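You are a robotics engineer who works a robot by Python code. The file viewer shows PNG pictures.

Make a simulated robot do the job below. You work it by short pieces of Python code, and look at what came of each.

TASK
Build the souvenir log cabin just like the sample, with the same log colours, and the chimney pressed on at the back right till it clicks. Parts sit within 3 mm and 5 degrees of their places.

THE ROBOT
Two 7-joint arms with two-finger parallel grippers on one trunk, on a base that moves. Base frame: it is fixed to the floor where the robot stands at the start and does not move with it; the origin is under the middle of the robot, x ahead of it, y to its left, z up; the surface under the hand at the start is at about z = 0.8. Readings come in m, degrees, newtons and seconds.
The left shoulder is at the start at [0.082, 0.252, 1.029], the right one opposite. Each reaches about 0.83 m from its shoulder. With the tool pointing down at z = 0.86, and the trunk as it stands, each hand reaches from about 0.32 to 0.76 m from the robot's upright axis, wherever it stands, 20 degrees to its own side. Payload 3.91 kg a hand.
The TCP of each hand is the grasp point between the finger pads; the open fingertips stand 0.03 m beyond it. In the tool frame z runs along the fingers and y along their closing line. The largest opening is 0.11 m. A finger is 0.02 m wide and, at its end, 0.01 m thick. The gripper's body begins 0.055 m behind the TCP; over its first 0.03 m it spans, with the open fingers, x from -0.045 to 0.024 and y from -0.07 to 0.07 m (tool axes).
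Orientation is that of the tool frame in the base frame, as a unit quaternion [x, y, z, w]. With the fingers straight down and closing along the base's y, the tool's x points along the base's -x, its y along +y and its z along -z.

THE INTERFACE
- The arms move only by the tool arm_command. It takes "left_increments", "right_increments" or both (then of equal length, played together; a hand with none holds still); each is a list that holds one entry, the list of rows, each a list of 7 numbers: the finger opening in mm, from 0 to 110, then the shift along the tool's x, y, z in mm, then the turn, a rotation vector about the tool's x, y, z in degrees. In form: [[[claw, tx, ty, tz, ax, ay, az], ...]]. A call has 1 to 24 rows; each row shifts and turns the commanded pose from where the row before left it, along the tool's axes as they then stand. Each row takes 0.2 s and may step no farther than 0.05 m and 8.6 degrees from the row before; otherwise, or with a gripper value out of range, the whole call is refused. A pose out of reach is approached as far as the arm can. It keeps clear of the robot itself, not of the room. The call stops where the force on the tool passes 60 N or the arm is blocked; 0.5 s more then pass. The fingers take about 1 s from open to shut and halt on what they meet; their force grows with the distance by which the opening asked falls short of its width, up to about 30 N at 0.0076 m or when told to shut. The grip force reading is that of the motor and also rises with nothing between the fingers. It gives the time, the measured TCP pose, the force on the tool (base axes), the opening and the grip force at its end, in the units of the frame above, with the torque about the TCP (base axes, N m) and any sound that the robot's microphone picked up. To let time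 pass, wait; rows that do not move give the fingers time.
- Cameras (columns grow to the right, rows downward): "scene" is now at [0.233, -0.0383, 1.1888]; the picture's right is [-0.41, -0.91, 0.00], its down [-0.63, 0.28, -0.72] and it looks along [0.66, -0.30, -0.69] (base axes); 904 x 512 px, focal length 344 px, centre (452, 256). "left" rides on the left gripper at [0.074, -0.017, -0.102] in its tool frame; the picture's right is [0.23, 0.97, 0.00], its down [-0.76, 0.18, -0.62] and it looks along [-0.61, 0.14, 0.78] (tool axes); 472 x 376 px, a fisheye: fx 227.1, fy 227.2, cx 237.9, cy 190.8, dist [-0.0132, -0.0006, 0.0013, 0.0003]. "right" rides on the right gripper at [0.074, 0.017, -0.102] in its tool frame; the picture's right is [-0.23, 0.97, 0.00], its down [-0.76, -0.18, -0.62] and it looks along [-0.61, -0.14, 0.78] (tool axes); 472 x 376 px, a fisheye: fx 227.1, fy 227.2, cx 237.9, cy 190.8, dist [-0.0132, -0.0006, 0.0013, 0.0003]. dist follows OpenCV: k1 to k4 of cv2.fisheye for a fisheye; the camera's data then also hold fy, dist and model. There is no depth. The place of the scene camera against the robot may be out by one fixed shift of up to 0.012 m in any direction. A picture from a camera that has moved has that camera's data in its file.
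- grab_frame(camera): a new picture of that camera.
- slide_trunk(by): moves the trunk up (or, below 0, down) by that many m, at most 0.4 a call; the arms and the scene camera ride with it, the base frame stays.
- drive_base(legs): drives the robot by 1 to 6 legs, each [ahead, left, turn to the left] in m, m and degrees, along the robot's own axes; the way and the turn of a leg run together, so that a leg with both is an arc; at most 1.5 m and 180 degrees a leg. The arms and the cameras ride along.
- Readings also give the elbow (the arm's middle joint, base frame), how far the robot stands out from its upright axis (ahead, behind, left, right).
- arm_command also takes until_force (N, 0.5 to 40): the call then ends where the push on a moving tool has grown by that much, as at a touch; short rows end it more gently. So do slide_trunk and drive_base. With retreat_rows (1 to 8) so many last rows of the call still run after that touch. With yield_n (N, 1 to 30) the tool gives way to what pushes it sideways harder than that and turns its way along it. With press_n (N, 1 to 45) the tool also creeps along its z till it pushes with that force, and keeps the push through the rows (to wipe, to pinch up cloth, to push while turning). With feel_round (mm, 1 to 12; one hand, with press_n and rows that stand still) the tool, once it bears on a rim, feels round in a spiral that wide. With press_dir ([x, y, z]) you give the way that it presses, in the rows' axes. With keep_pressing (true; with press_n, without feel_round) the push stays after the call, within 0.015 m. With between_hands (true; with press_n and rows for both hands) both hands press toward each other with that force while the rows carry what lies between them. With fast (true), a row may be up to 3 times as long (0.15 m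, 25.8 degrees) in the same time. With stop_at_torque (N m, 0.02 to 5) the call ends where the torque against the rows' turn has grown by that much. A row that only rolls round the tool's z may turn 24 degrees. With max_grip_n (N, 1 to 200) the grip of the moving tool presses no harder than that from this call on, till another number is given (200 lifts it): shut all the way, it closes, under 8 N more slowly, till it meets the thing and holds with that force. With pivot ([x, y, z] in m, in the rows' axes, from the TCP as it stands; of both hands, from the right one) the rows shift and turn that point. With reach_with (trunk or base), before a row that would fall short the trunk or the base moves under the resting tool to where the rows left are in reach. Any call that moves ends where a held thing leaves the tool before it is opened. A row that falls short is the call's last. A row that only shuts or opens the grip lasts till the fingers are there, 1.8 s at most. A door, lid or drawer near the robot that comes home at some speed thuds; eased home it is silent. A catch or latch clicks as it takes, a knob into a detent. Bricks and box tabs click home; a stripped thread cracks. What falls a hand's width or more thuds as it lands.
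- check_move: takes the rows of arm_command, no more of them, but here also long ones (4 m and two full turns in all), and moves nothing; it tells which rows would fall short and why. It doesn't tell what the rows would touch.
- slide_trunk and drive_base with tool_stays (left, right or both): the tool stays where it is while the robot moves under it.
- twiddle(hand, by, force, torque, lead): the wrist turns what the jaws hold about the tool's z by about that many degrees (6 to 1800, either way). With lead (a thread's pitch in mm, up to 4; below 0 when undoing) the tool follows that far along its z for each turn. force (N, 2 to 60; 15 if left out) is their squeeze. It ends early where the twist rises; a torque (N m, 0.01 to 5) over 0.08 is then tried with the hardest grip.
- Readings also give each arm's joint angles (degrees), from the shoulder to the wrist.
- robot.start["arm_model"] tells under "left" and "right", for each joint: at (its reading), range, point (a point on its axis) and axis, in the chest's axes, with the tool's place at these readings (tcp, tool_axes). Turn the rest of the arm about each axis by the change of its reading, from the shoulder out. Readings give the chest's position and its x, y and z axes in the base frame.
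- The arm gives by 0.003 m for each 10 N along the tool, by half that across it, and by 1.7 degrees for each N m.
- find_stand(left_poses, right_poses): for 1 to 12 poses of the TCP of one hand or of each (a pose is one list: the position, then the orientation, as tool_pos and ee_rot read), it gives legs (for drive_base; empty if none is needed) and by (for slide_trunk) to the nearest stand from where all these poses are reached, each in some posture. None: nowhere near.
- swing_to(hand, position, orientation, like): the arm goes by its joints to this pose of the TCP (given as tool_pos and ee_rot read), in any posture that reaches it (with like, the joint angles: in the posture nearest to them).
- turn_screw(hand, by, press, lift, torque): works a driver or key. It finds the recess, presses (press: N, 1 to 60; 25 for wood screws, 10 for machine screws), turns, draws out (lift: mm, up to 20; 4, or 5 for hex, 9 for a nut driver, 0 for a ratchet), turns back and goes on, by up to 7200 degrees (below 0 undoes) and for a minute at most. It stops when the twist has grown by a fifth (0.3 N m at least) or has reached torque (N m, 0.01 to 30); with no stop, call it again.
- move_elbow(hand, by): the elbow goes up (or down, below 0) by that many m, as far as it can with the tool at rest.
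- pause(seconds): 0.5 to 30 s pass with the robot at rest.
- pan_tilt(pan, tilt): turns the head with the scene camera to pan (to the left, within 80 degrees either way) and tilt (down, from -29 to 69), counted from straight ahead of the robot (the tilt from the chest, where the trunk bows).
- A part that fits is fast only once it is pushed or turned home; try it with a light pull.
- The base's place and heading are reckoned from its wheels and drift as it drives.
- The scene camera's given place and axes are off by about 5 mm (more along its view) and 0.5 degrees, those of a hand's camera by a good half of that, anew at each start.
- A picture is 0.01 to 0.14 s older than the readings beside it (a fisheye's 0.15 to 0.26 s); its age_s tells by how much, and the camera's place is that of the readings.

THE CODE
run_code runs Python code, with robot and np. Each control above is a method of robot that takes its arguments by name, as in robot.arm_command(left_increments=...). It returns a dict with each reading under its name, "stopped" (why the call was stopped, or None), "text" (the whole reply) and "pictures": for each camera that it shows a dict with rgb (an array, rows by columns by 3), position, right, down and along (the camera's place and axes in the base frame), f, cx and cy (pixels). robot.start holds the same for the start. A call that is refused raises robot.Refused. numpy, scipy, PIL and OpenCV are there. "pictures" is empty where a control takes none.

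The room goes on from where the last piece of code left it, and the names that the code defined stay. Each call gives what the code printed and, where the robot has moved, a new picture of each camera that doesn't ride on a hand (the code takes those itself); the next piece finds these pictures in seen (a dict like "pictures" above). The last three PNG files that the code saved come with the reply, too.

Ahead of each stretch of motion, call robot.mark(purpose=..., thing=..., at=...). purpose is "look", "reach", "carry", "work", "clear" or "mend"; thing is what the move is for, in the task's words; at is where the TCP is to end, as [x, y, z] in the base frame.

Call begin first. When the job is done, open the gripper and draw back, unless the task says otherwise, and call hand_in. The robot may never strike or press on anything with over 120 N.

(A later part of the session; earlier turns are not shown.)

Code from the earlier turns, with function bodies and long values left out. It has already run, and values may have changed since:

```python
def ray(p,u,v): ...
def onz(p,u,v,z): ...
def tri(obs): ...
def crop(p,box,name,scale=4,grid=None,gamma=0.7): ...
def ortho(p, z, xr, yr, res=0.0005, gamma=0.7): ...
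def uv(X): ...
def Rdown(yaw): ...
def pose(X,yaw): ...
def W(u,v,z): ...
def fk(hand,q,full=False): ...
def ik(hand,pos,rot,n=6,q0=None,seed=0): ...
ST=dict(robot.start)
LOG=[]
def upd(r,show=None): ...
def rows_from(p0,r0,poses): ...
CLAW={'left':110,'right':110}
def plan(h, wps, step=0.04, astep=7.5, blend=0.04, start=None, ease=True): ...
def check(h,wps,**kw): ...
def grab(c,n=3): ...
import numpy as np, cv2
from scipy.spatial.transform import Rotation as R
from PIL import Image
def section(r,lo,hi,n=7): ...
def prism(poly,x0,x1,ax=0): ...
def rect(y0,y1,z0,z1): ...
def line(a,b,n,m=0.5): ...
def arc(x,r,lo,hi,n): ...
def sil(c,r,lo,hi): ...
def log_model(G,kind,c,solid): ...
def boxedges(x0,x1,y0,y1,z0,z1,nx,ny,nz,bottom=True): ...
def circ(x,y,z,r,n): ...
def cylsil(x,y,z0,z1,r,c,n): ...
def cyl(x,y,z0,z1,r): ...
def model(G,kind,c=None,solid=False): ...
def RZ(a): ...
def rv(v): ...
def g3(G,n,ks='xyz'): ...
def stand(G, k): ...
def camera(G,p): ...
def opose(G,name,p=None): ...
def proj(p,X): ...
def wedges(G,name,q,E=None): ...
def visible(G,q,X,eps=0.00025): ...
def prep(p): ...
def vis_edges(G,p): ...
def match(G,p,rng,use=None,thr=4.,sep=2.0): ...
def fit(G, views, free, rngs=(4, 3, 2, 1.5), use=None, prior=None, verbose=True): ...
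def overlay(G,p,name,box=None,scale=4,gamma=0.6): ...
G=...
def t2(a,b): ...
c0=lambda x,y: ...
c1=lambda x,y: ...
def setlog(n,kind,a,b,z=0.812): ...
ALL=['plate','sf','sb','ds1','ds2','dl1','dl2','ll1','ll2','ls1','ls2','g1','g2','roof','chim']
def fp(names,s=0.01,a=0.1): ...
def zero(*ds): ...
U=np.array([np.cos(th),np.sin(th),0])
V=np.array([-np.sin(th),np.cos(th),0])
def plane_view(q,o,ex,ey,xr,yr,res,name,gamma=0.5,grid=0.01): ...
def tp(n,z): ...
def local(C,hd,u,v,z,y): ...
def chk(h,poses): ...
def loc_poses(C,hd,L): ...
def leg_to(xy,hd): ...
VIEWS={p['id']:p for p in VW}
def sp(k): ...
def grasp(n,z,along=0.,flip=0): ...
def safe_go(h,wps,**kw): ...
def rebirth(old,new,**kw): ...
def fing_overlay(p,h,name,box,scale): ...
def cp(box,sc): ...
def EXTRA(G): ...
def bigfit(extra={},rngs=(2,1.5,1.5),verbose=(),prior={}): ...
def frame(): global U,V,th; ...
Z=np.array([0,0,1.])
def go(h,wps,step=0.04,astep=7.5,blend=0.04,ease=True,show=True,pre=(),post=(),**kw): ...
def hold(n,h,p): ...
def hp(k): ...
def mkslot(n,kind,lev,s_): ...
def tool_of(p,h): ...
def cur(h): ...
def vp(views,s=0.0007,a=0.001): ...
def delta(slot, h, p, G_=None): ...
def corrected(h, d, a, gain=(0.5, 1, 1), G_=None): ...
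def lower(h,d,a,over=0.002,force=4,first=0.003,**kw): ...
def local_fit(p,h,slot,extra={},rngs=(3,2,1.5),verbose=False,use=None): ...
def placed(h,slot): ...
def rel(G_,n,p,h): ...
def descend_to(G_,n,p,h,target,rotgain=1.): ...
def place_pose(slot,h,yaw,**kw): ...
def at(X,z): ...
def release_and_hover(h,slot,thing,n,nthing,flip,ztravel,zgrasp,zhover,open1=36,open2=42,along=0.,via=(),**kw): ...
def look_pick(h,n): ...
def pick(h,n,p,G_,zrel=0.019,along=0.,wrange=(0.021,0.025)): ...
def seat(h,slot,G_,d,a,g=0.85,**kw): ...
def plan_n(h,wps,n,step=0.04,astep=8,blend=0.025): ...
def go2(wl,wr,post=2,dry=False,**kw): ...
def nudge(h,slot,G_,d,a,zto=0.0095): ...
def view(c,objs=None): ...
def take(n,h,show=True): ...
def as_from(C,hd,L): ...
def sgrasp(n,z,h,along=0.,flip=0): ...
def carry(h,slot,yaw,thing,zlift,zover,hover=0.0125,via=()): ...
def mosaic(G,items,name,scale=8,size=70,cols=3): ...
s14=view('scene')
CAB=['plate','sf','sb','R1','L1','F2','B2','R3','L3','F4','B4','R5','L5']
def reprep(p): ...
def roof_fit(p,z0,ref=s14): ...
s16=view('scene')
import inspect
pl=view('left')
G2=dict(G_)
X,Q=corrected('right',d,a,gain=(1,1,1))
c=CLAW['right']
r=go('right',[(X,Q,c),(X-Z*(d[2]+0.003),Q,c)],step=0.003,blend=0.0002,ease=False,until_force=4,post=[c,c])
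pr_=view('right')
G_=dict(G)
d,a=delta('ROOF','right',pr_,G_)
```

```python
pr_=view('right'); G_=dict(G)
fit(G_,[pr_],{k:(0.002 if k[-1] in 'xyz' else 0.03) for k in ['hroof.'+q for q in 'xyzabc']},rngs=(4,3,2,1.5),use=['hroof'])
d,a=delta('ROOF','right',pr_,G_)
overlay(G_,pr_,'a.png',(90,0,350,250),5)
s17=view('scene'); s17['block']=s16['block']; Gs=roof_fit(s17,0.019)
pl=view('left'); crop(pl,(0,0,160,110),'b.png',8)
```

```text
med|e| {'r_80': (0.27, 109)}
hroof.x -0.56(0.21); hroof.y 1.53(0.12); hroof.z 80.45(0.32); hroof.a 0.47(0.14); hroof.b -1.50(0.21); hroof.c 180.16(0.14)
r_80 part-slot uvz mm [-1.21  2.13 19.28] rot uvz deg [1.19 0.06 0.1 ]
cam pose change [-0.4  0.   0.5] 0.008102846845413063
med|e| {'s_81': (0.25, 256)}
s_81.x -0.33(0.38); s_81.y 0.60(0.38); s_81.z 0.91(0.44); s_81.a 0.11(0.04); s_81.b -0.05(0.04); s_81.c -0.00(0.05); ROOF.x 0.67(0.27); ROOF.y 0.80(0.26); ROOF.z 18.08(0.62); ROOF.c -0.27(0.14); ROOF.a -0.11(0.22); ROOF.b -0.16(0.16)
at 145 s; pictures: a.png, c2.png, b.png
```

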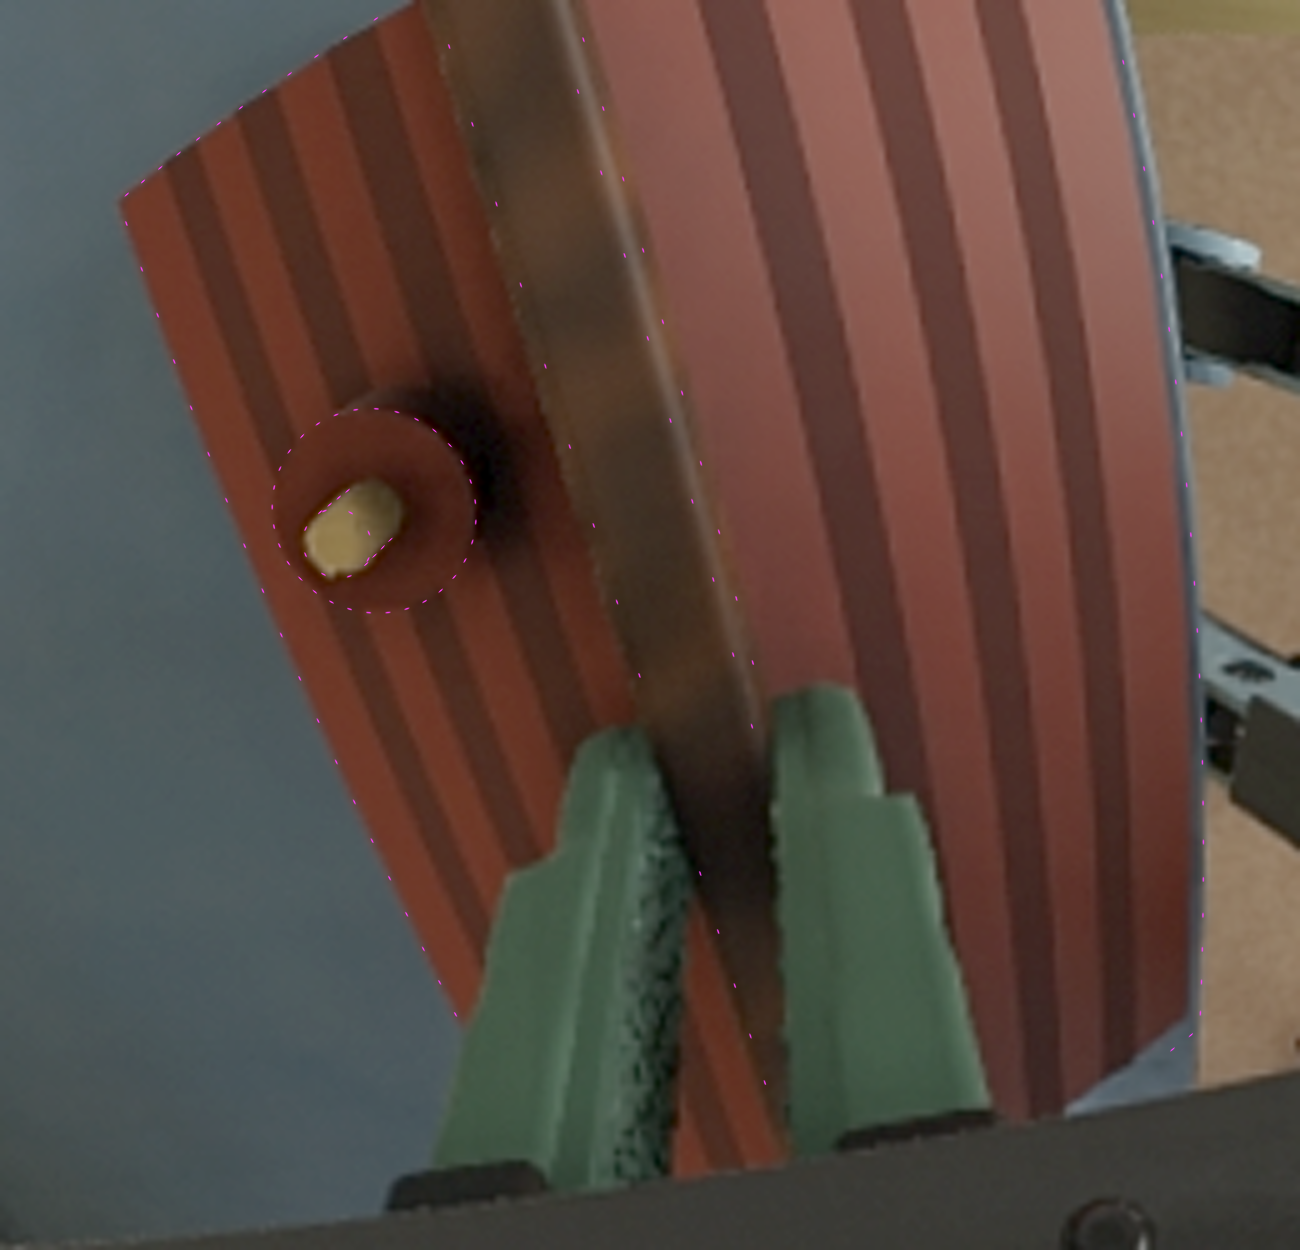

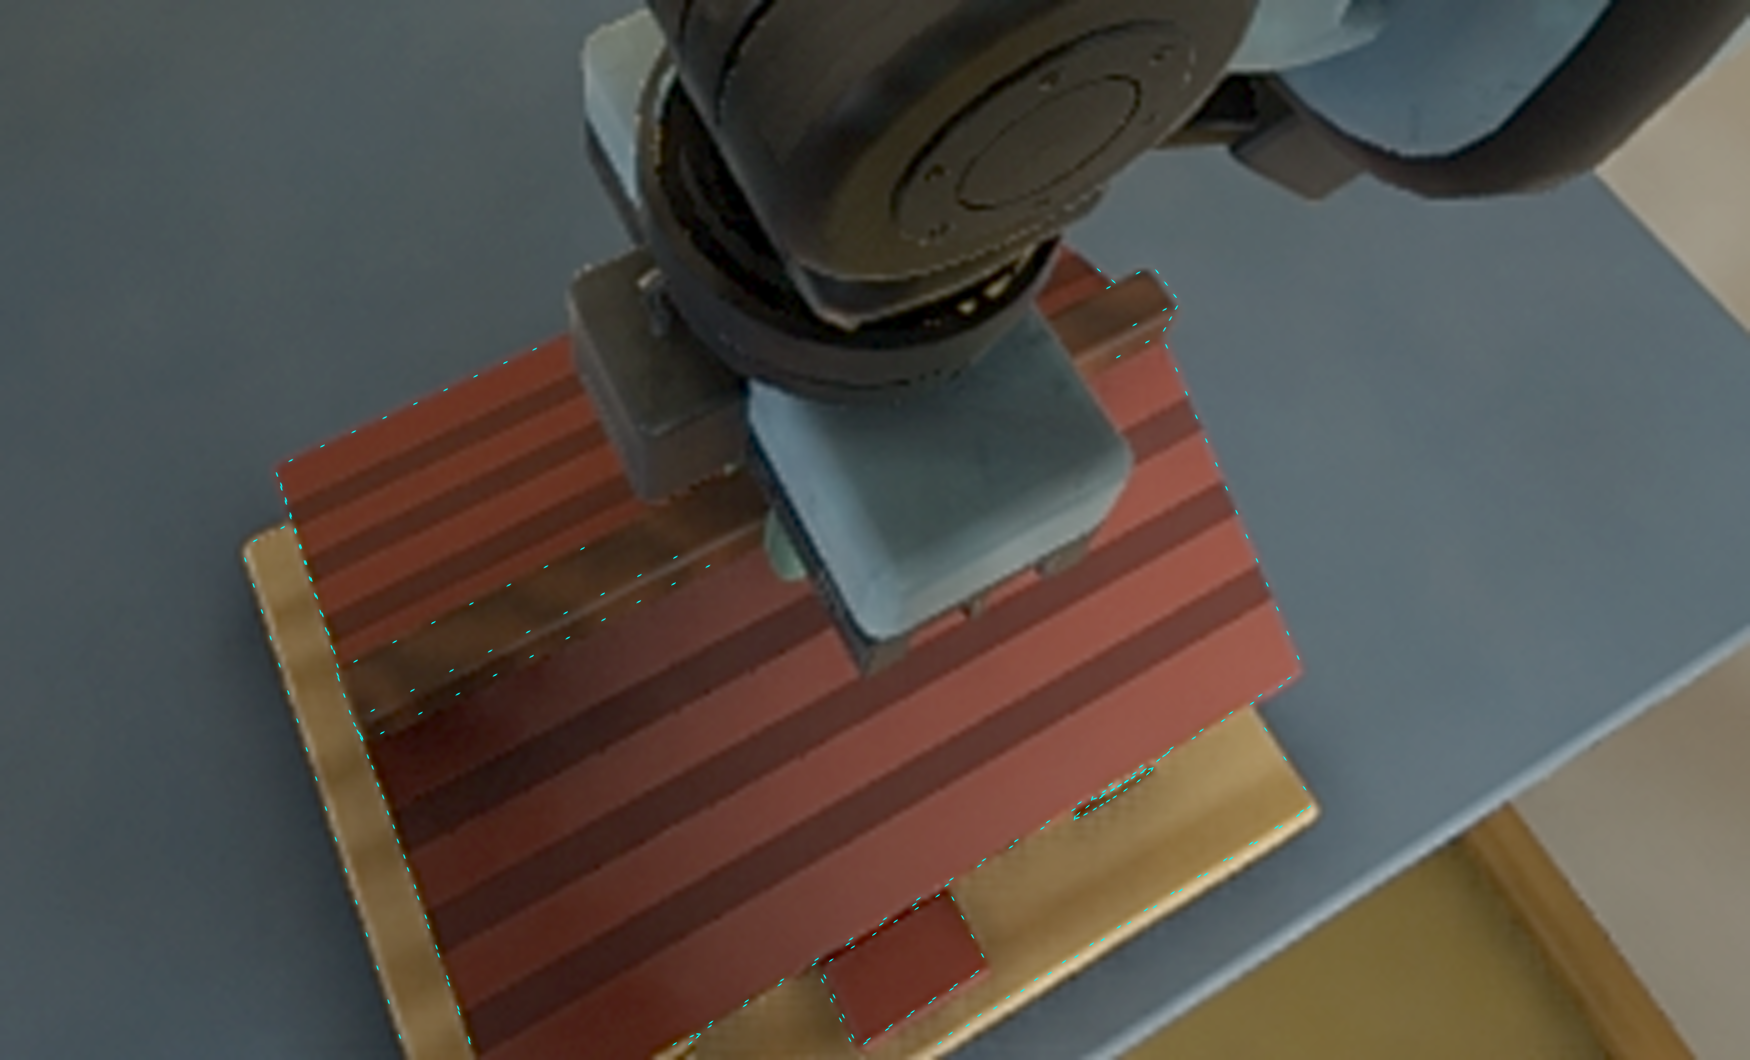

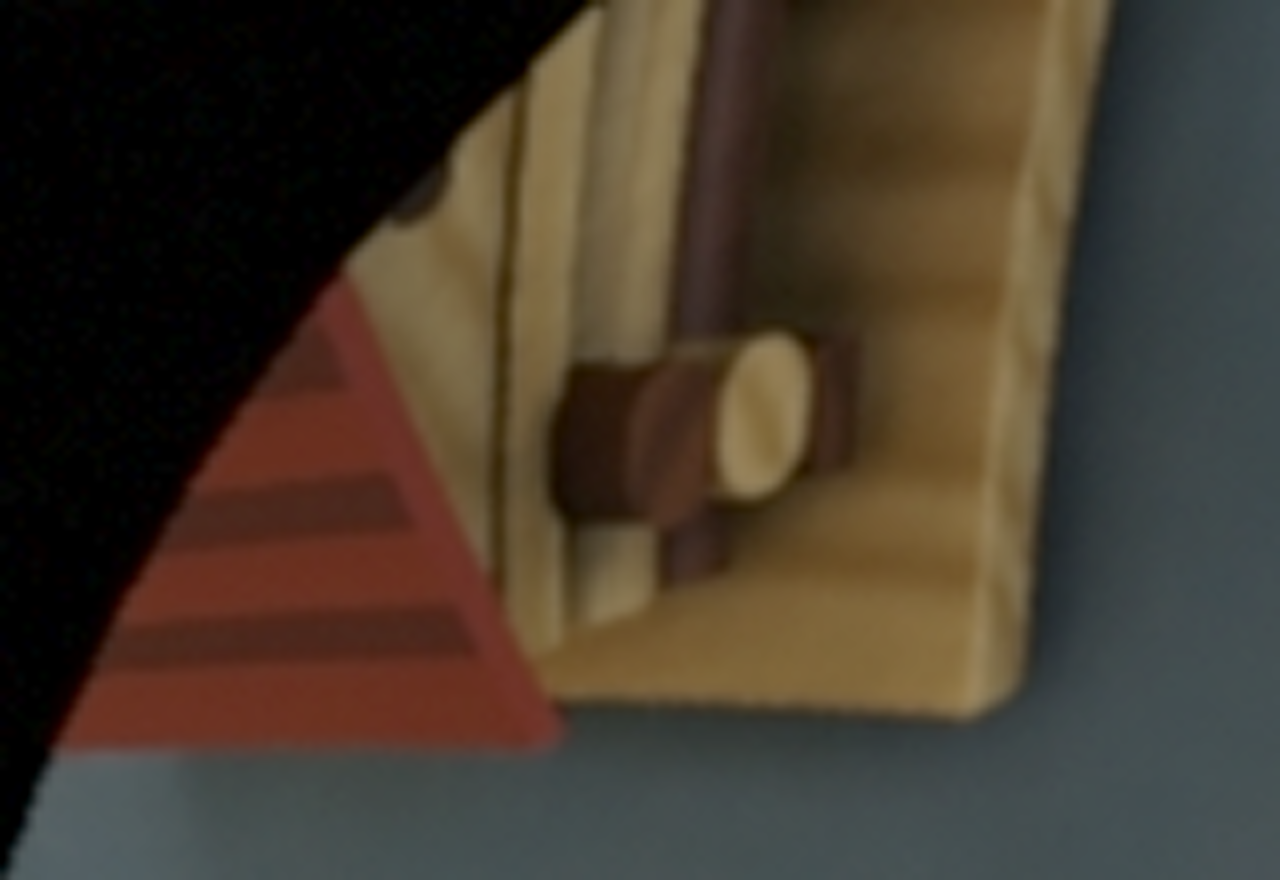

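```python
vs={}
def scan(o,name,dep=0):
    if isinstance(o,dict) and 'rgb' in o: vs.setdefault(id(o),(name,o))
    elif dep<2 and isinstance(o,dict) and len(o)<300:
        for k,v in o.items(): scan(v,f'{name}[{k!r}]',dep+1)
    elif dep<2 and isinstance(o,(list,tuple)) and len(o)<300:
        for k,v in enumerate(o): scan(v,f'{name}[{k}]',dep+1)
for k,v in list(globals().items()):
    if k not in('vs',): scan(v,k)
for n,o in vs.values(): print(n,o.get('id'),o.get('stand'),uv(np.array(o['position'])).round(3),uv(np.array(o['along'])).round(2))
print(uv(np.array([0.6984,-0.371,0.8])))
print({k:round(v*1000,2) for k,v in G.items() if k[:2] in('R5','L5')})
```

```text
seen['scene'] None None [ 0.397 -0.111  1.371] [ 0.6  -0.29 -0.74]
P['scene'] s0 None [0.235 0.023 1.189] [ 0.71 -0.11 -0.69]
P['left'] l0 None [0.361 0.033 1.203] [ 0.55  0.29 -0.78]
P['right'] r0 None [ 0.316 -0.344  1.23 ] [ 0.62  0.02 -0.78]
p l_3 None [0.556 0.234 1.203] [ 0.13  0.61 -0.78]
ST['pictures']['scene'] None None [0.235 0.023 1.189] [ 0.71 -0.11 -0.69]
ST['pictures']['right'] None None [ 0.316 -0.344  1.23 ] [ 0.62  0.02 -0.78]
ST['pictures']['left'] None None [0.361 0.033 1.203] [ 0.55  0.29 -0.78]
s1 s1 None [0.165 0.005 1.377] [ 0.71 -0.11 -0.69]
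a1['pictures']['scene'] None None [0.165 0.005 1.377] [ 0.71 -0.11 -0.69]
a2['pictures']['scene'] None None [0.165 0.005 1.377] [ 0.71 -0.11 -0.69]
l1 l1 None [0.287 0.357 1.204] [-0.03  0.62 -0.78]
q1 s1 None [0.177 0.012 1.378] [ 0.71 -0.11 -0.7 ]
VW[5] s_1 None [ 0.346 -0.073  1.377] [ 0.66 -0.3  -0.69]
VW[6] r_2 None [ 0.401 -0.45   1.229] [ 0.61 -0.14 -0.78]
VW[8] r_8 None [ 0.487 -0.368  0.987] [ 0.61 -0.14 -0.78]
VW[9] s_9 None [ 0.346 -0.073  1.377] [ 0.66 -0.3  -0.69]
VW[10] r_10 None [ 0.436 -0.357  0.937] [ 0.61 -0.13 -0.78]
VW[11] r_13 None [ 0.589 -0.288  0.982] [-0.61  0.15 -0.78]
VW[12] s_14 None [ 0.345 -0.073  1.377] [ 0.66 -0.3  -0.69]
q0 s0 None [0.239 0.027 1.193] [ 0.71 -0.11 -0.7 ]
o r_11 None [ 0.59  -0.288  0.982] [-0.61  0.14 -0.78]
VIEWS['r_4'] r_4 None [ 0.487 -0.368  0.986] [ 0.61 -0.14 -0.78]
VIEWS['s_5'] s_5 None [ 0.346 -0.073  1.377] [ 0.66 -0.3  -0.69]
VIEWS['r_6'] r_6 None [ 0.487 -0.368  0.986] [ 0.61 -0.14 -0.78]
VIEWS['s_7'] s_7 None [ 0.346 -0.073  1.377] [ 0.66 -0.3  -0.69]
VIEWS['s_12'] s_12 None [ 0.345 -0.073  1.377] [ 0.66 -0.3  -0.69]
VIEWS['r_15'] r_15 None [ 0.587 -0.289  0.965] [-0.61  0.14 -0.78]
VIEWS['r_16'] r_16 None [ 0.884 -0.326  0.978] [-0.61  0.14 -0.78]
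VIEWS['r_17'] r_17 None [ 0.886 -0.33   0.939] [-0.61  0.14 -0.78]
VIEWS['r_18'] r_18 None [ 0.885 -0.327  0.937] [-0.61  0.14 -0.78]
VIEWS['r_19'] r_19 None [ 0.613 -0.147  0.976] [-0.61  0.14 -0.78]
VIEWS['r_20'] r_20 None [ 0.612 -0.148  0.965] [-0.61  0.14 -0.78]
VIEWS['r_21'] r_21 None [ 0.849 -0.444  0.969] [-0.62  0.1  -0.78]
VIEWS['r_22'] r_22 None [ 0.847 -0.444  0.938] [-0.61  0.11 -0.79]
VIEWS['r_23'] r_23 None [ 0.547 -0.276  0.986] [ 0.15  0.6  -0.78]
VIEWS['r_24'] r_24 None [ 0.545 -0.273  0.976] [ 0.14  0.6  -0.78]
VIEWS['r_25'] r_25 None [ 0.548 -0.503  0.969] [ 0.59 -0.17 -0.79]
VIEWS['r_26'] r_26 None [ 0.548 -0.503  0.938] [ 0.6  -0.17 -0.78]
VIEWS['r_27'] r_27 None [ 0.455 -0.275  0.986] [ 0.15  0.61 -0.78]
VIEWS['r_28'] r_28 None [ 0.456 -0.277  0.977] [ 0.14  0.61 -0.78]
VIEWS['l_29'] l_29 None [0.475 0.225 0.97 ] [-0.14  0.61 -0.78]
VIEWS['r_30'] r_30 None [ 0.444 -0.438  1.033] [ 0.61 -0.1  -0.78]
VIEWS['s_31'] s_31 None [ 0.345 -0.073  1.378] [ 0.66 -0.3  -0.69]
VIEWS['l_32'] l_32 None [0.475 0.223 0.935] [-0.14  0.61 -0.78]
VIEWS['l_33'] l_33 None [ 0.447 -0.147  1.001] [ 0.61  0.15 -0.78]
VIEWS['l_34'] l_34 None [ 0.444 -0.15   0.997] [ 0.61  0.15 -0.78]
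VIEWS['l_35'] l_35 None [ 0.442 -0.149  0.988] [ 0.61  0.15 -0.78]
VIEWS['l_36'] l_36 None [0.612 0.207 0.97 ] [-0.14  0.61 -0.78]
VIEWS['s_37'] s_37 None [ 0.345 -0.073  1.378] [ 0.66 -0.3  -0.69]
VIEWS['l_38'] l_38 None [0.608 0.209 0.936] [-0.14  0.61 -0.78]
VIEWS['s_39'] s_39 None [ 0.388 -0.132  1.378] [ 0.55 -0.46 -0.69]
VIEWS['l_40'] l_40 None [ 0.443 -0.257  1.042] [ 0.61  0.14 -0.78]
VIEWS['r_41'] r_41 None [ 0.386 -0.512  1.035] [ 0.56 -0.26 -0.78]
VIEWS['l_42'] l_42 None [ 0.444 -0.288  0.998] [ 0.61  0.14 -0.78]
VIEWS['l_43'] l_43 None [ 0.442 -0.288  0.989] [ 0.61  0.15 -0.78]
VIEWS['l_44'] l_44 None [ 0.899 -0.152  1.01 ] [-0.14  0.61 -0.78]
VIEWS['r_45'] r_45 None [ 0.445 -0.439  0.97 ] [ 0.61 -0.1  -0.78]
VIEWS['r_46'] r_46 None [ 0.44  -0.438  0.936] [ 0.62 -0.1  -0.78]
VIEWS['r_47'] r_47 None [ 0.457 -0.279  1.014] [ 0.14  0.61 -0.78]
VIEWS['r_48'] r_48 None [ 0.455 -0.278  1.   ] [ 0.14  0.61 -0.78]
VIEWS['r_49'] r_49 None [ 0.715 -0.339  0.972] [ 0.61 -0.14 -0.78]
VIEWS['s_50'] s_50 None [ 0.389 -0.133  1.377] [ 0.55 -0.46 -0.69]
VIEWS['r_51'] r_51 None [ 0.716 -0.339  0.936] [ 0.6  -0.15 -0.78]
VIEWS['r_52'] r_52 None [ 0.543 -0.276  1.012] [ 0.14  0.6  -0.78]
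VIEWS['r_53'] r_53 None [ 0.545 -0.275  1.001] [ 0.14  0.61 -0.78]
VIEWS['r_54'] r_54 None [ 0.641 -0.185  1.012] [ 0.14  0.61 -0.78]
VIEWS['r_55'] r_55 None [ 0.64  -0.184  0.957] [ 0.14  0.6  -0.78]
VIEWS['r_56'] r_56 None [ 0.447 -0.256  1.048] [ 0.61 -0.15 -0.78]
VIEWS['r_57'] r_57 None [ 0.443 -0.254  1.033] [ 0.6  -0.14 -0.78]
VIEWS['l_58'] l_58 None [ 0.898 -0.152  1.01 ] [-0.14  0.61 -0.78]
VIEWS['l_59'] l_59 None [ 0.902 -0.154  0.959] [-0.14  0.61 -0.78]
VIEWS['l_60'] l_60 None [ 0.901 -0.151  0.958] [-0.13  0.61 -0.78]
VIEWS['r_61'] r_61 None [ 0.747 -0.433  1.062] [ 0.15  0.61 -0.78]
VIEWS['l_62'] l_62 None [ 0.444 -0.152  1.048] [ 0.61  0.15 -0.78]
VIEWS['l_63'] l_63 None [ 0.445 -0.148  1.034] [ 0.61  0.14 -0.78]
VIEWS['r_64'] r_64 None [ 0.75  -0.252  1.016] [ 0.14  0.61 -0.78]
VIEWS['l_65'] l_65 None [0.531 0.064 1.107] [ 0.6   0.14 -0.78]
VIEWS['s_66'] s_66 None [ 0.388 -0.132  1.378] [ 0.55 -0.46 -0.69]
VIEWS['s_67'] s_67 None [ 0.378 -0.102  1.35 ] [ 0.4  -0.19 -0.9 ]
VIEWS['r_68'] r_68 None [ 0.75  -0.252  1.016] [ 0.14  0.61 -0.78]
VIEWS['r_69'] r_69 None [ 0.753 -0.251  0.989] [ 0.14  0.61 -0.78]
VIEWS['s_70'] s_70 None [ 0.397 -0.111  1.372] [ 0.6  -0.29 -0.74]
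VIEWS['r_71'] r_71 None [ 0.501 -0.273  1.106] [ 0.14  0.6  -0.79]
VIEWS['s_72'] s_72 None [ 0.397 -0.111  1.372] [ 0.6  -0.29 -0.74]
VIEWS['l_73'] l_73 None [0.531 0.063 1.107] [ 0.61  0.14 -0.78]
VIEWS['r_74'] r_74 None [ 0.502 -0.275  1.099] [ 0.14  0.61 -0.78]
VIEWS['s_75'] s_75 None [ 0.397 -0.111  1.372] [ 0.6  -0.29 -0.74]
VIEWS['l_76'] l_76 None [0.531 0.063 1.107] [ 0.61  0.14 -0.78]
VIEWS['l_77'] l_77 None [0.531 0.063 1.107] [ 0.61  0.14 -0.78]
VIEWS['r_78'] r_78 None [ 0.502 -0.275  1.099] [ 0.14  0.61 -0.78]
VIEWS['r_79'] r_79 None [ 0.499 -0.273  1.097] [ 0.15  0.6  -0.78]
VIEWS['r_80'] r_80 None [ 0.499 -0.273  1.097] [ 0.15  0.6  -0.78]
VIEWS['s_81'] s_81 None [ 0.397 -0.111  1.372] [ 0.6  -0.29 -0.74]
VIEWS['l_82'] l_82 None [0.531 0.063 1.107] [ 0.6   0.14 -0.78]
qa r_23 None [ 0.546 -0.271  0.983] [ 0.15  0.6  -0.78]
qb r_27 None [ 0.454 -0.271  0.984] [ 0.15  0.61 -0.78]
SV[0] s0 None [0.235 0.023 1.189] [ 0.71 -0.11 -0.69]
SV[1] s1 None [0.165 0.005 1.377] [ 0.71 -0.11 -0.69]
SV[2] s_1 None [ 0.346 -0.073  1.377] [ 0.66 -0.3  -0.69]
SV[3] l_3 None [0.556 0.234 1.203] [ 0.13  0.61 -0.78]
ps None None [ 0.397 -0.111  1.371] [ 0.6  -0.29 -0.74]
pl_ None None [0.531 0.063 1.107] [ 0.61  0.14 -0.78]
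[ 0.7707 -0.1771  0.8   ]
{}
at 145 s; pictures: none, as the robot has not moved
```

```python
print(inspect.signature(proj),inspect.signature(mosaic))
tiles=[]
for k in ['r_21','r_22','r_17','r_26','r_46','r_51','r_61','r_10','r_41']:
    p=VIEWS[k]; q=camera(G,p); c=np.array(proj(q,W(0.7707,-0.275,0.825))).ravel()[:2]; print(k,c)
    x,y=int(c[0]),int(c[1]); im=np.pad(p['rgb'],((200,200),(200,200),(0,0)))[y+200-60:y+200+60,x+200-60:x+200+60]
    if im.shape[:2]!=(120,120): im=np.zeros((120,120,3),np.uint8)
    im=(255*(im/255.)**0.45).astype(np.uint8); im=cv2.resize(im,None,fx=4,fy=4,interpolation=cv2.INTER_CUBIC); cv2.putText(im,k,(5,20),0,0.7,(255,255,0),2); tiles.append(im)
Image.fromarray(np.vstack([np.hstack(tiles[i:i+3]) for i in(0,3,6)])).save('a.png')
```

```text
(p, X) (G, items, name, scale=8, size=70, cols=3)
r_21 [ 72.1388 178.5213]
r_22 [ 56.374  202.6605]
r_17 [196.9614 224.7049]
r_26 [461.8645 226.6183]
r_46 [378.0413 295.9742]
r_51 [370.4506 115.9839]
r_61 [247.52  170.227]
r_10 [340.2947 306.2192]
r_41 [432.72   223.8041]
at 145 s; pictures: a.png
```

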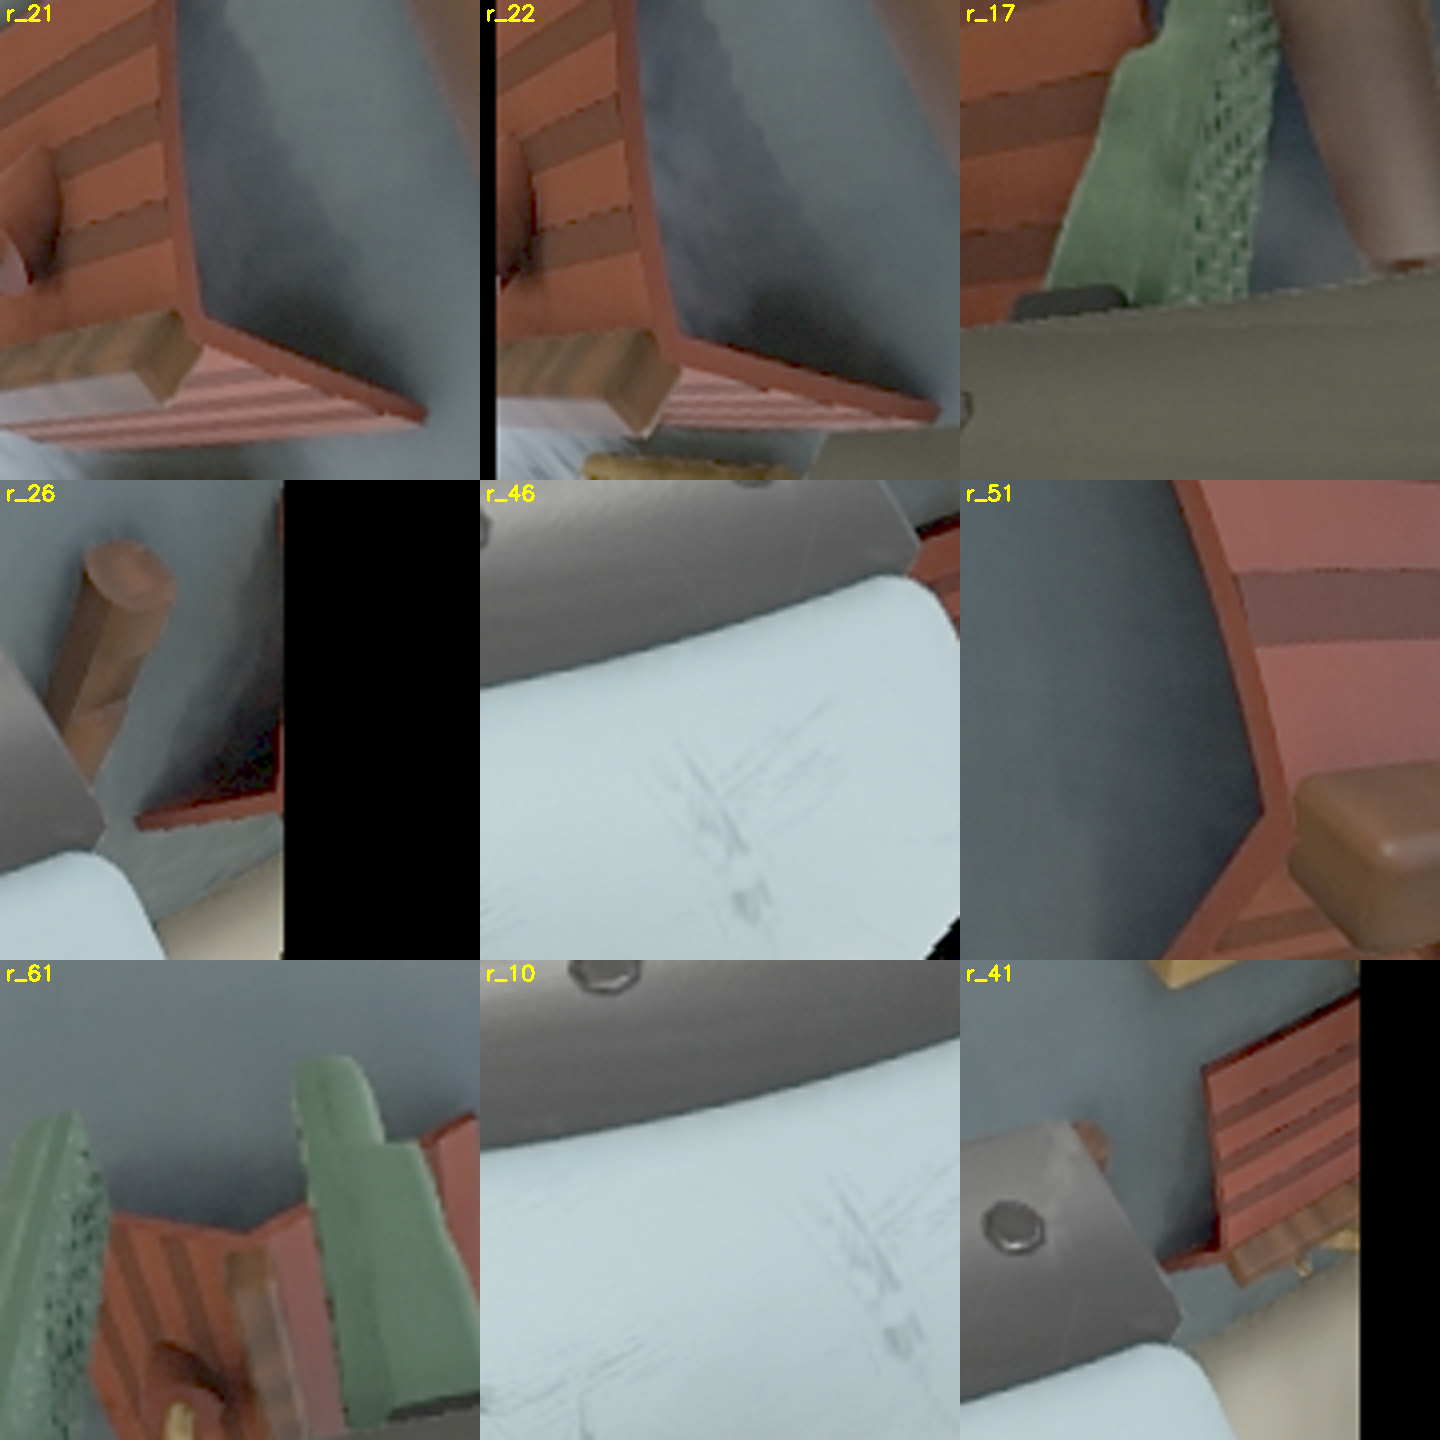

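```python
from scipy.optimize import least_squares
from scipy.ndimage import map_coordinates, gaussian_filter
def roofpts():
    P_=[]
    sl=(G['rza']-G['rze'])/G['re']
    for x in np.arange(-0.108,0.108,0.001):
        for y in np.arange(-0.079,0.079,0.0008):
            z=G['rzb'] if abs(y)<0.008 else G['rza']-sl*abs(y)
            if np.hypot(x-G['px'],y-G['py'])<0.015: z=G['pz']+0.004
            P_.append((x,y,z))
    return np.array(P_)
RP=roofpts()
def align(pa,pb,name='hroof',G0=G):
    q=camera(G0,pa); M,t=opose(G0,name,pa)
    def pr(x): return np.array(proj(q,(R.from_rotvec(x[3:]).apply(RP-[0,0,0.063])+[0,0,0.063]+x[:3])@M.T+t))
    u0=pr(np.zeros(6)); A=gaussian_filter(pa['rgb'].astype(float),(0.8,0.8,0)); B=gaussian_filter(pb['rgb'].astype(float),(0.8,0.8,0))
    red=(A[...,0]>1.25*A[...,1])&(B[...,0]>1.25*B[...,1]); red[:,322:]=False; red[235:]=False; red[:,:100]=False
    red=cv2.morphologyEx(red.astype(np.uint8),cv2.MORPH_CLOSE,np.ones((21,21),np.uint8))
    m=cv2.erode(red,np.ones((5,5),np.uint8)); m[:200,:170]=cv2.dilate(red,np.ones((7,7),np.uint8))[:200,:170]
    cv2.fillPoly(m,[np.array([(200,135),(265,128),(295,235),(170,245)],np.int32)],0)
    ok=(u0[:,0]>3)&(u0[:,0]<468)&(u0[:,1]>4)&(u0[:,1]<372); ok[ok]&=m[u0[ok,1].astype(int),u0[ok,0].astype(int)]>0
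    S=lambda I,u:np.stack([map_coordinates(I[...,c],[u[:,1],u[:,0]],order=1) for c in range(3)],1)
    a_=np.log(S(A,u0[ok])+5); D=np.c_[np.ones(ok.sum()),RP[ok,:2],RP[ok,1]>0,RP[ok,0]**2]
    def f(x):
        e=np.log(S(B,pr(x*[1e-3,1e-3,1e-3,0.01745,0.01745,0.01745])[ok])+5)-a_; return (e-D@np.linalg.lstsq(D,e,rcond=None)[0]).ravel()
    s=least_squares(f,np.ones(6)*0.01,diff_step=None,loss='soft_l1',f_scale=0.03,x_scale=1.0,jac=lambda x:np.stack([(f(x+0.05*e)-f(x-0.05*e))/0.1 for e in np.eye(6)],1),max_nfev=25)
    print(pa['id'],pb['id'],'roof-frame shift at grip mm',s.x[:3].round(2),'rot deg',s.x[3:].round(2),'rms',np.sqrt(np.mean(f(np.zeros(6))**2)).round(4),np.sqrt(np.mean(s.fun**2)).round(4))
M,t=opose(G,'hroof',VIEWS['r_71']); print('roof axes in uvz',[uv(M[:,i]).round(2) for i in range(3)])
align(VIEWS['r_71'],VIEWS['r_78']); align(VIEWS['r_78'],VIEWS['r_80'])
g=lambda k:VIEWS[k]['rgb'].astype(float).mean(2)/VIEWS[k]['rgb'].mean()*110
im=np.dstack([g('r_71'),g('r_80'),g('r_80')]).clip(0,255).astype(np.uint8)[0:260,80:360]
Image.fromarray(cv2.resize(im,None,fx=5,fy=5,interpolation=cv2.INTER_CUBIC)).save('a.png')
```

```text
roof axes in uvz [array([-0.,  1.,  0.]), array([-1.  , -0.  ,  0.01]), array([ 0.01, -0.  ,  1.  ])]
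r_71 r_78 roof-frame shift at grip mm [-0.14 -0.01  0.  ] rot deg [ 0.01 -0.36 -0.01] rms 0.0362 0.0334
r_78 r_80 roof-frame shift at grip mm [-0.02 -0.02 -0.01] rot deg [-0.02 -0.44 -0.06] rms 0.0368 0.031
at 145 s; pictures: a.png
```

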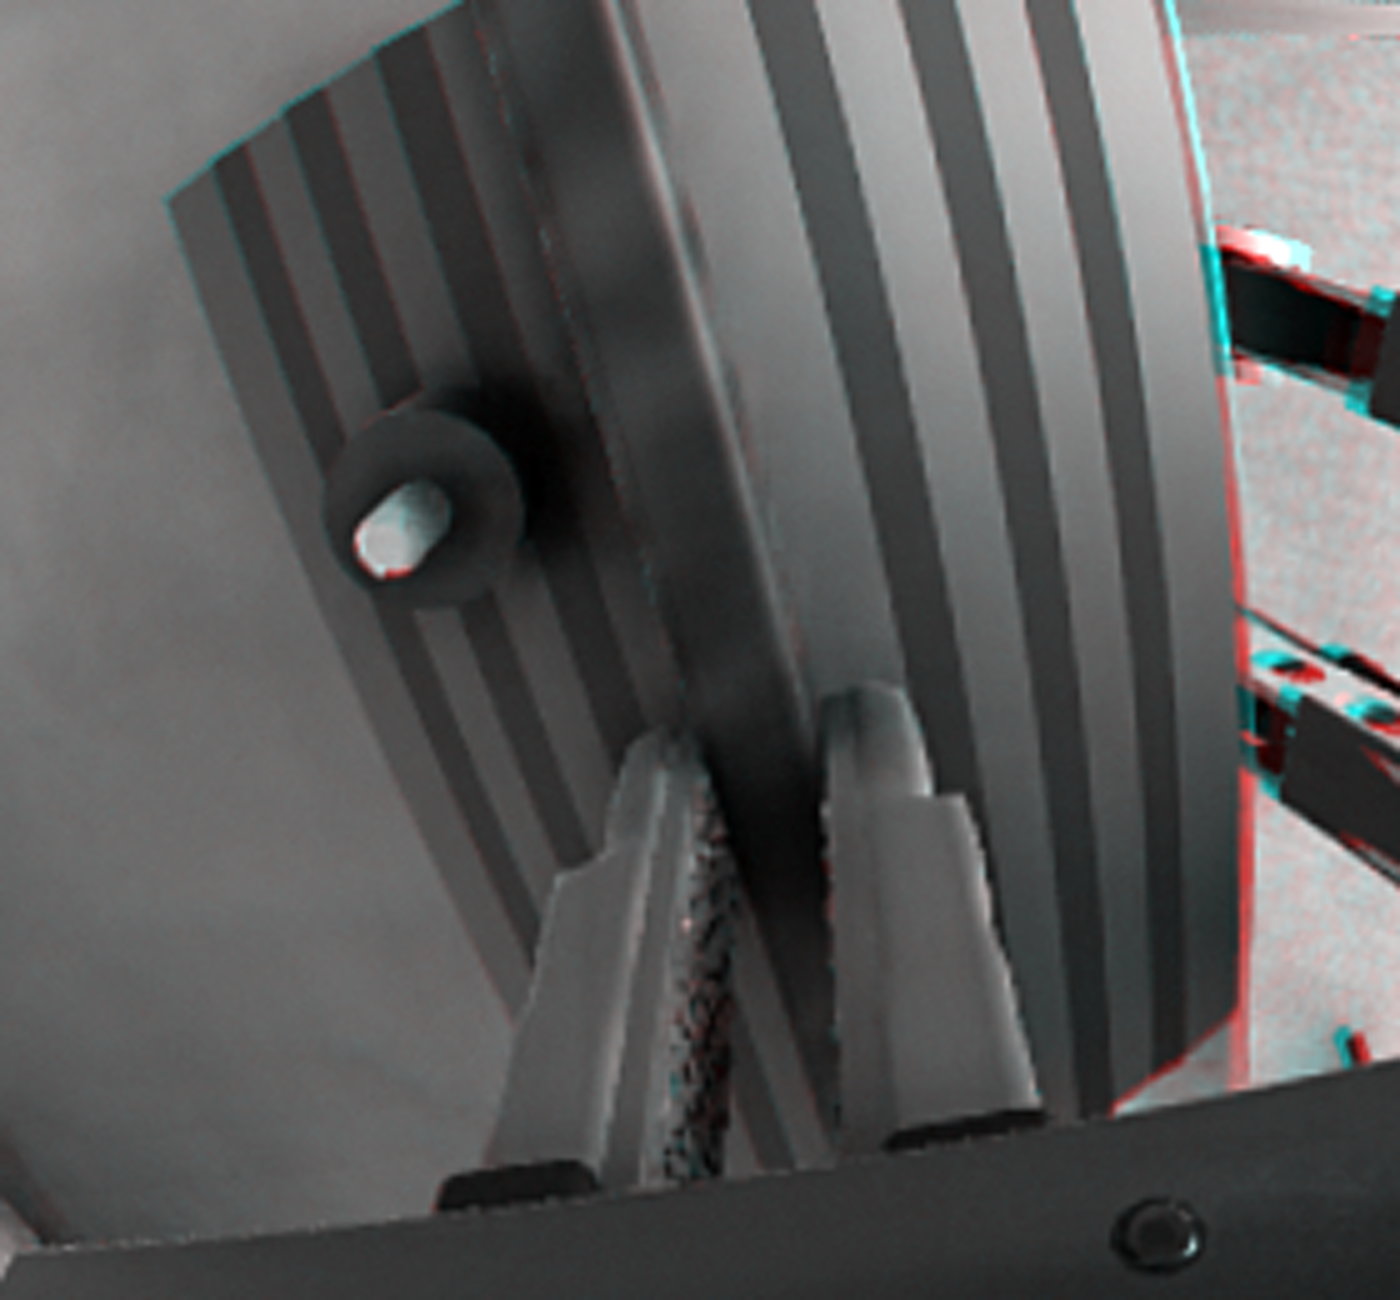

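```python
G.update({'hroof.x':0.0007-0.0009,'hroof.y':0.0003,'hroof.z':0.0832,'hroof.c':3.1415,'hroof.a':0.0031,'hroof.b':-0.0138})
p0,Q=cur('right'); X=p0-0.0005*U-0.0017*V+0.0004*Z; c=0
robot.mark(purpose='carry',thing='roof',at=[float(x) for x in X-Z*0.019])
r=go('right',[(X,Q,c),(X-Z*0.0225,Q,c)],step=0.002,blend=0.0001,ease=False,until_force=4,post=[c,c])
pr2=view('right'); align(pr_,pr2)
s18=view('scene'); s18['block']=s16['block']; Gs=roof_fit(s18,ST['right_tool_pos'][2]-0.978)
```

```text
STOPPED: stopped in row 13 (right hand): the force on the tool changed by as much as was asked; the commanded pose now lies on the row's line, as far along as the tool got
extra: {"right joints allow a turn about the tool's z of": [170.0, -170.0], 'stopped in row 13 (right hand)': "the force on the tool changed by as much as was asked; the commanded pose now lies on the row's line, as far along as the tool got"}
right t 147.7 pos [0.4473, -0.3306, 0.979] rpy [-0.2   0.3  75.05] F [0.0, 0.9, -0.8] M [-0.02, 0.01, 0.01] w 0.0132 gf 29.6 
   q [97.3, 26.7, -86.6, 131.2, 80.8, -95.7, -1.8] elbow [0.3295, -0.611, 1.1475]
   miss uvz mm [ 1.2 -1.4  7.1] rot [ 0.01  0.08 -0.06] chest [0.2416, -0.1252, 1.2109] [0.2233, -0.1117, -30.7]
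r_80 r_83 roof-frame shift at grip mm [0.01 0.02 0.06] rot deg [ 0.05  0.03 -0.  ] rms 0.0241 0.0233
cam pose change [-0.2  0.1  0.5] 0.012811725781507776
med|e| {'s_84': (0.26, 248)}
s_84.x 0.55(0.38); s_84.y 0.23(0.38); s_84.z 0.65(0.44); s_84.a 0.08(0.04); s_84.b -0.17(0.04); s_84.c 0.03(0.05); ROOF.x 1.79(0.30); ROOF.y -1.68(0.27); ROOF.z 1.39(0.62); ROOF.c -0.29(0.14); ROOF.a -0.00(0.22); ROOF.b -0.08(0.16)
at 148 s; pictures: scene, c2.png
```

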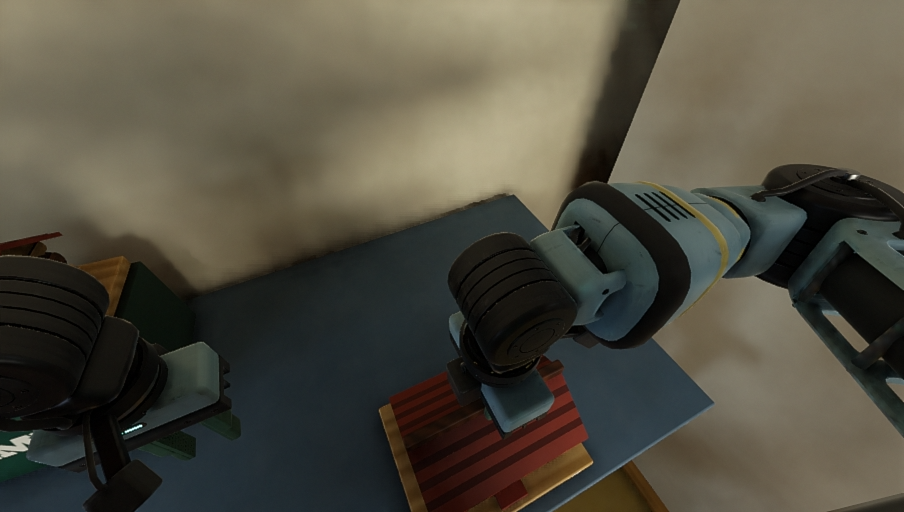

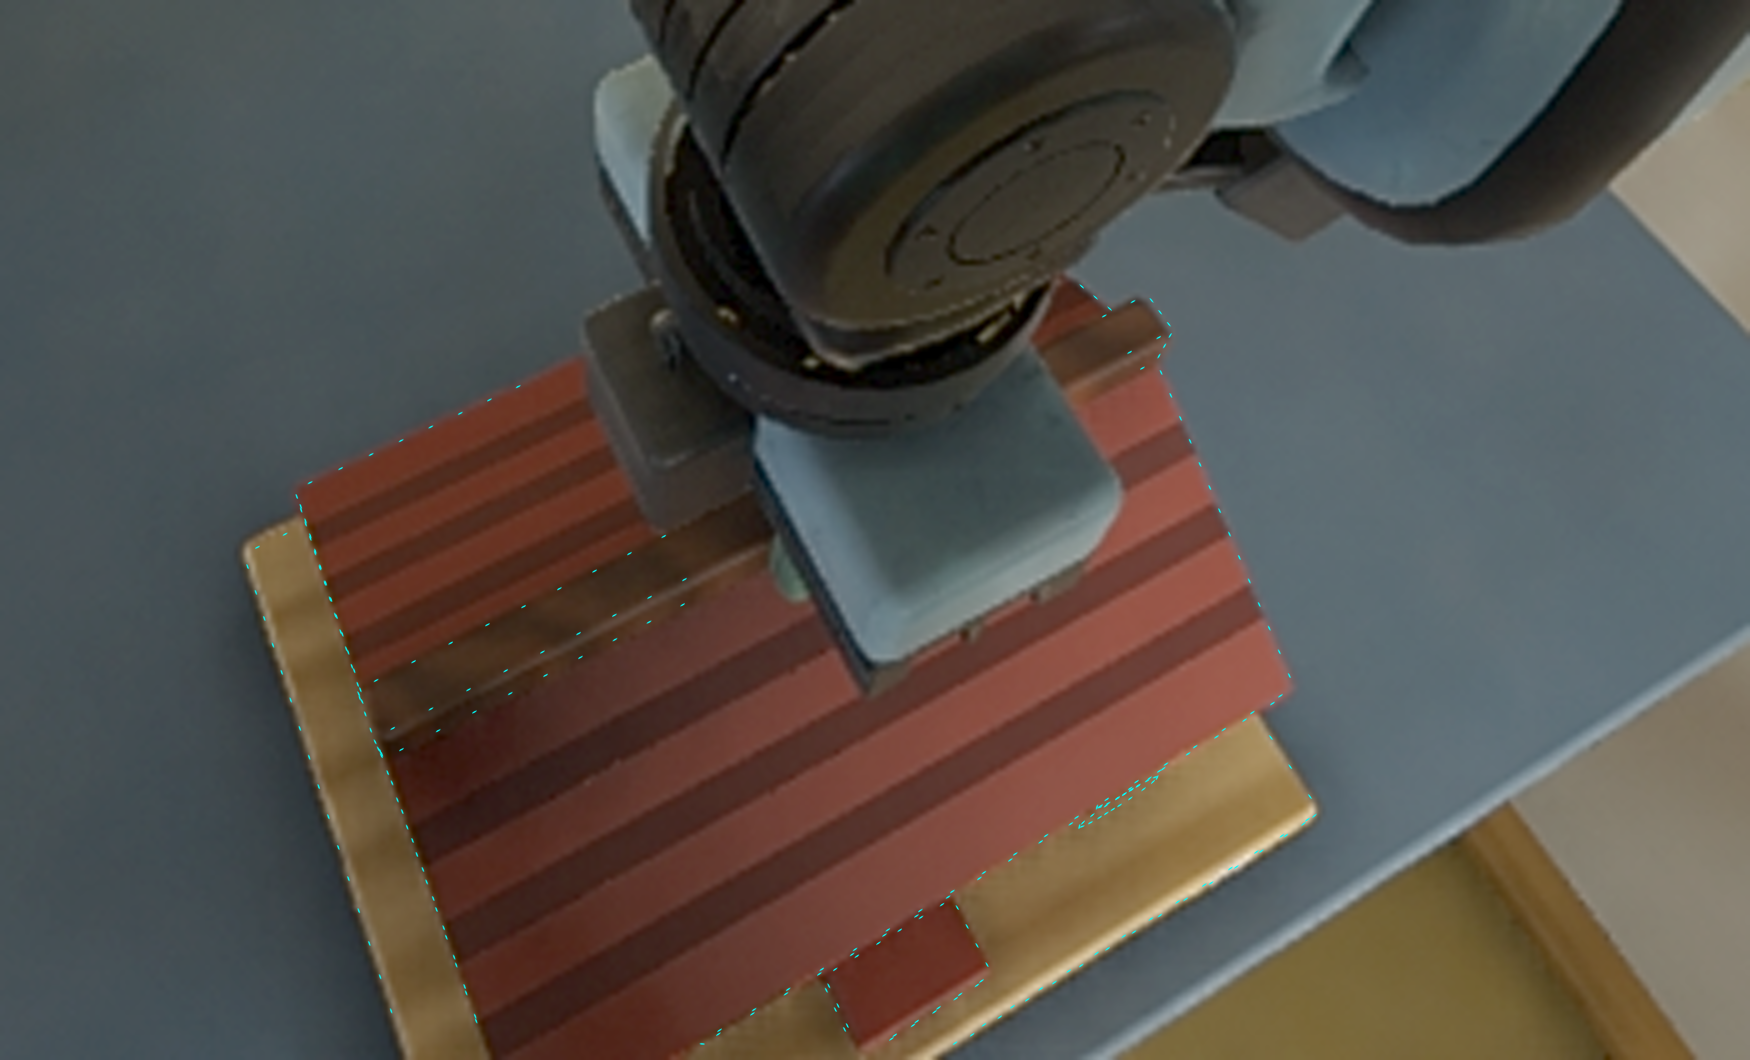

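```python
def shift(pa,pb,boxes):
    out=[]
    for (x0,y0,x1,y1) in boxes:
        A=gaussian_filter(np.log(pa['rgb'].astype(float)+5),(0.8,0.8,0)); B=gaussian_filter(np.log(pb['rgb'].astype(float)+5),(0.8,0.8,0))
        yy,xx=np.mgrid[y0:y1,x0:x1]
        def f(s):
            e=np.stack([map_coordinates(B[...,c],[yy+s[1],xx+s[0]],order=3,mode='nearest')-A[y0:y1,x0:x1,c] for c in range(3)]); return (e-e.mean((1,2),keepdims=True)).ravel()
        out.append(least_squares(f,[0.05,0.05],jac=lambda x:np.stack([(f(x+0.05*e)-f(x-0.05*e))/0.1 for e in np.eye(2)],1),max_nfev=6).x)
    return np.array(out)
BX=[(690,388,722,418),(585,456,602,472),(372,402,385,420),(490,186,526,204)]
for s in (s16,s17,s18): print(s['id'],shift(s14,s,BX).round(2).tolist())
def roof_fit2(p,z0,ref=s14):
    p['objs']=CAB+['ROOF']; reprep(p); G_=dict(G)
    for q in 'xyzabc': G_[p['id']+'.'+q]=G[ref['id']+'.'+q]
    for q_ in('position','right','down','along'): p[q_]=ref[q_]
    sh=shift(ref,p,BX)[:3].mean(0); p['cx']=ref['cx']+sh[0]; p['cy']=ref['cy']+sh[1]
    G_['ROOF.z']=z0
    fit(G_,[p],{'ROOF.x':0.004,'ROOF.y':0.004,'ROOF.z':0.0005,'ROOF.c':0.01,'ROOF.a':0.005,'ROOF.b':0.003},rngs=(3,2,1.5),use=['ROOF'])
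    overlay(G_,p,'c2.png',(330,300,680,512),5); return G_
for s,z in((s16,0.018),(s17,0.018),(s18,0.0005)): Gs=roof_fit2(s,z)
d,a=delta('ROOF','right',pr2)
pl=view('left'); crop(pl,(0,0,160,110),'b.png',8)
```

```text
s_75 [[1.61, 0.4], [0.35, 0.17], [0.1, 0.02], [-0.86, 0.91]]
s_81 [[1.6, 0.37], [0.4, 0.14], [0.17, 0.03], [-0.94, 0.83]]
s_84 [[1.5, 0.35], [0.17, 0.22], [0.0, 0.06], [-0.98, 0.69]]
med|e| {'s_75': (0.3, 128)}
ROOF.x 0.35(0.23); ROOF.y 1.66(0.16); ROOF.z 18.20(0.40); ROOF.c -0.27(0.15); ROOF.a 0.13(0.22); ROOF.b -0.01(0.16)
med|e| {'s_81': (0.3, 141)}
ROOF.x 0.92(0.24); ROOF.y 1.34(0.14); ROOF.z 17.84(0.39); ROOF.c -0.24(0.14); ROOF.a -0.12(0.22); ROOF.b -0.16(0.15)
med|e| {'s_84': (0.28, 148)}
ROOF.x 0.01(0.23); ROOF.y -1.34(0.15); ROOF.z 0.84(0.40); ROOF.c -0.26(0.13); ROOF.a 0.01(0.22); ROOF.b -0.07(0.15)
r_83 part-slot uvz mm [ 0.59 -1.34  1.53] rot uvz deg [ 0.49 -0.16 -0.12]
at 148 s; pictures: c2.png, b.png
```

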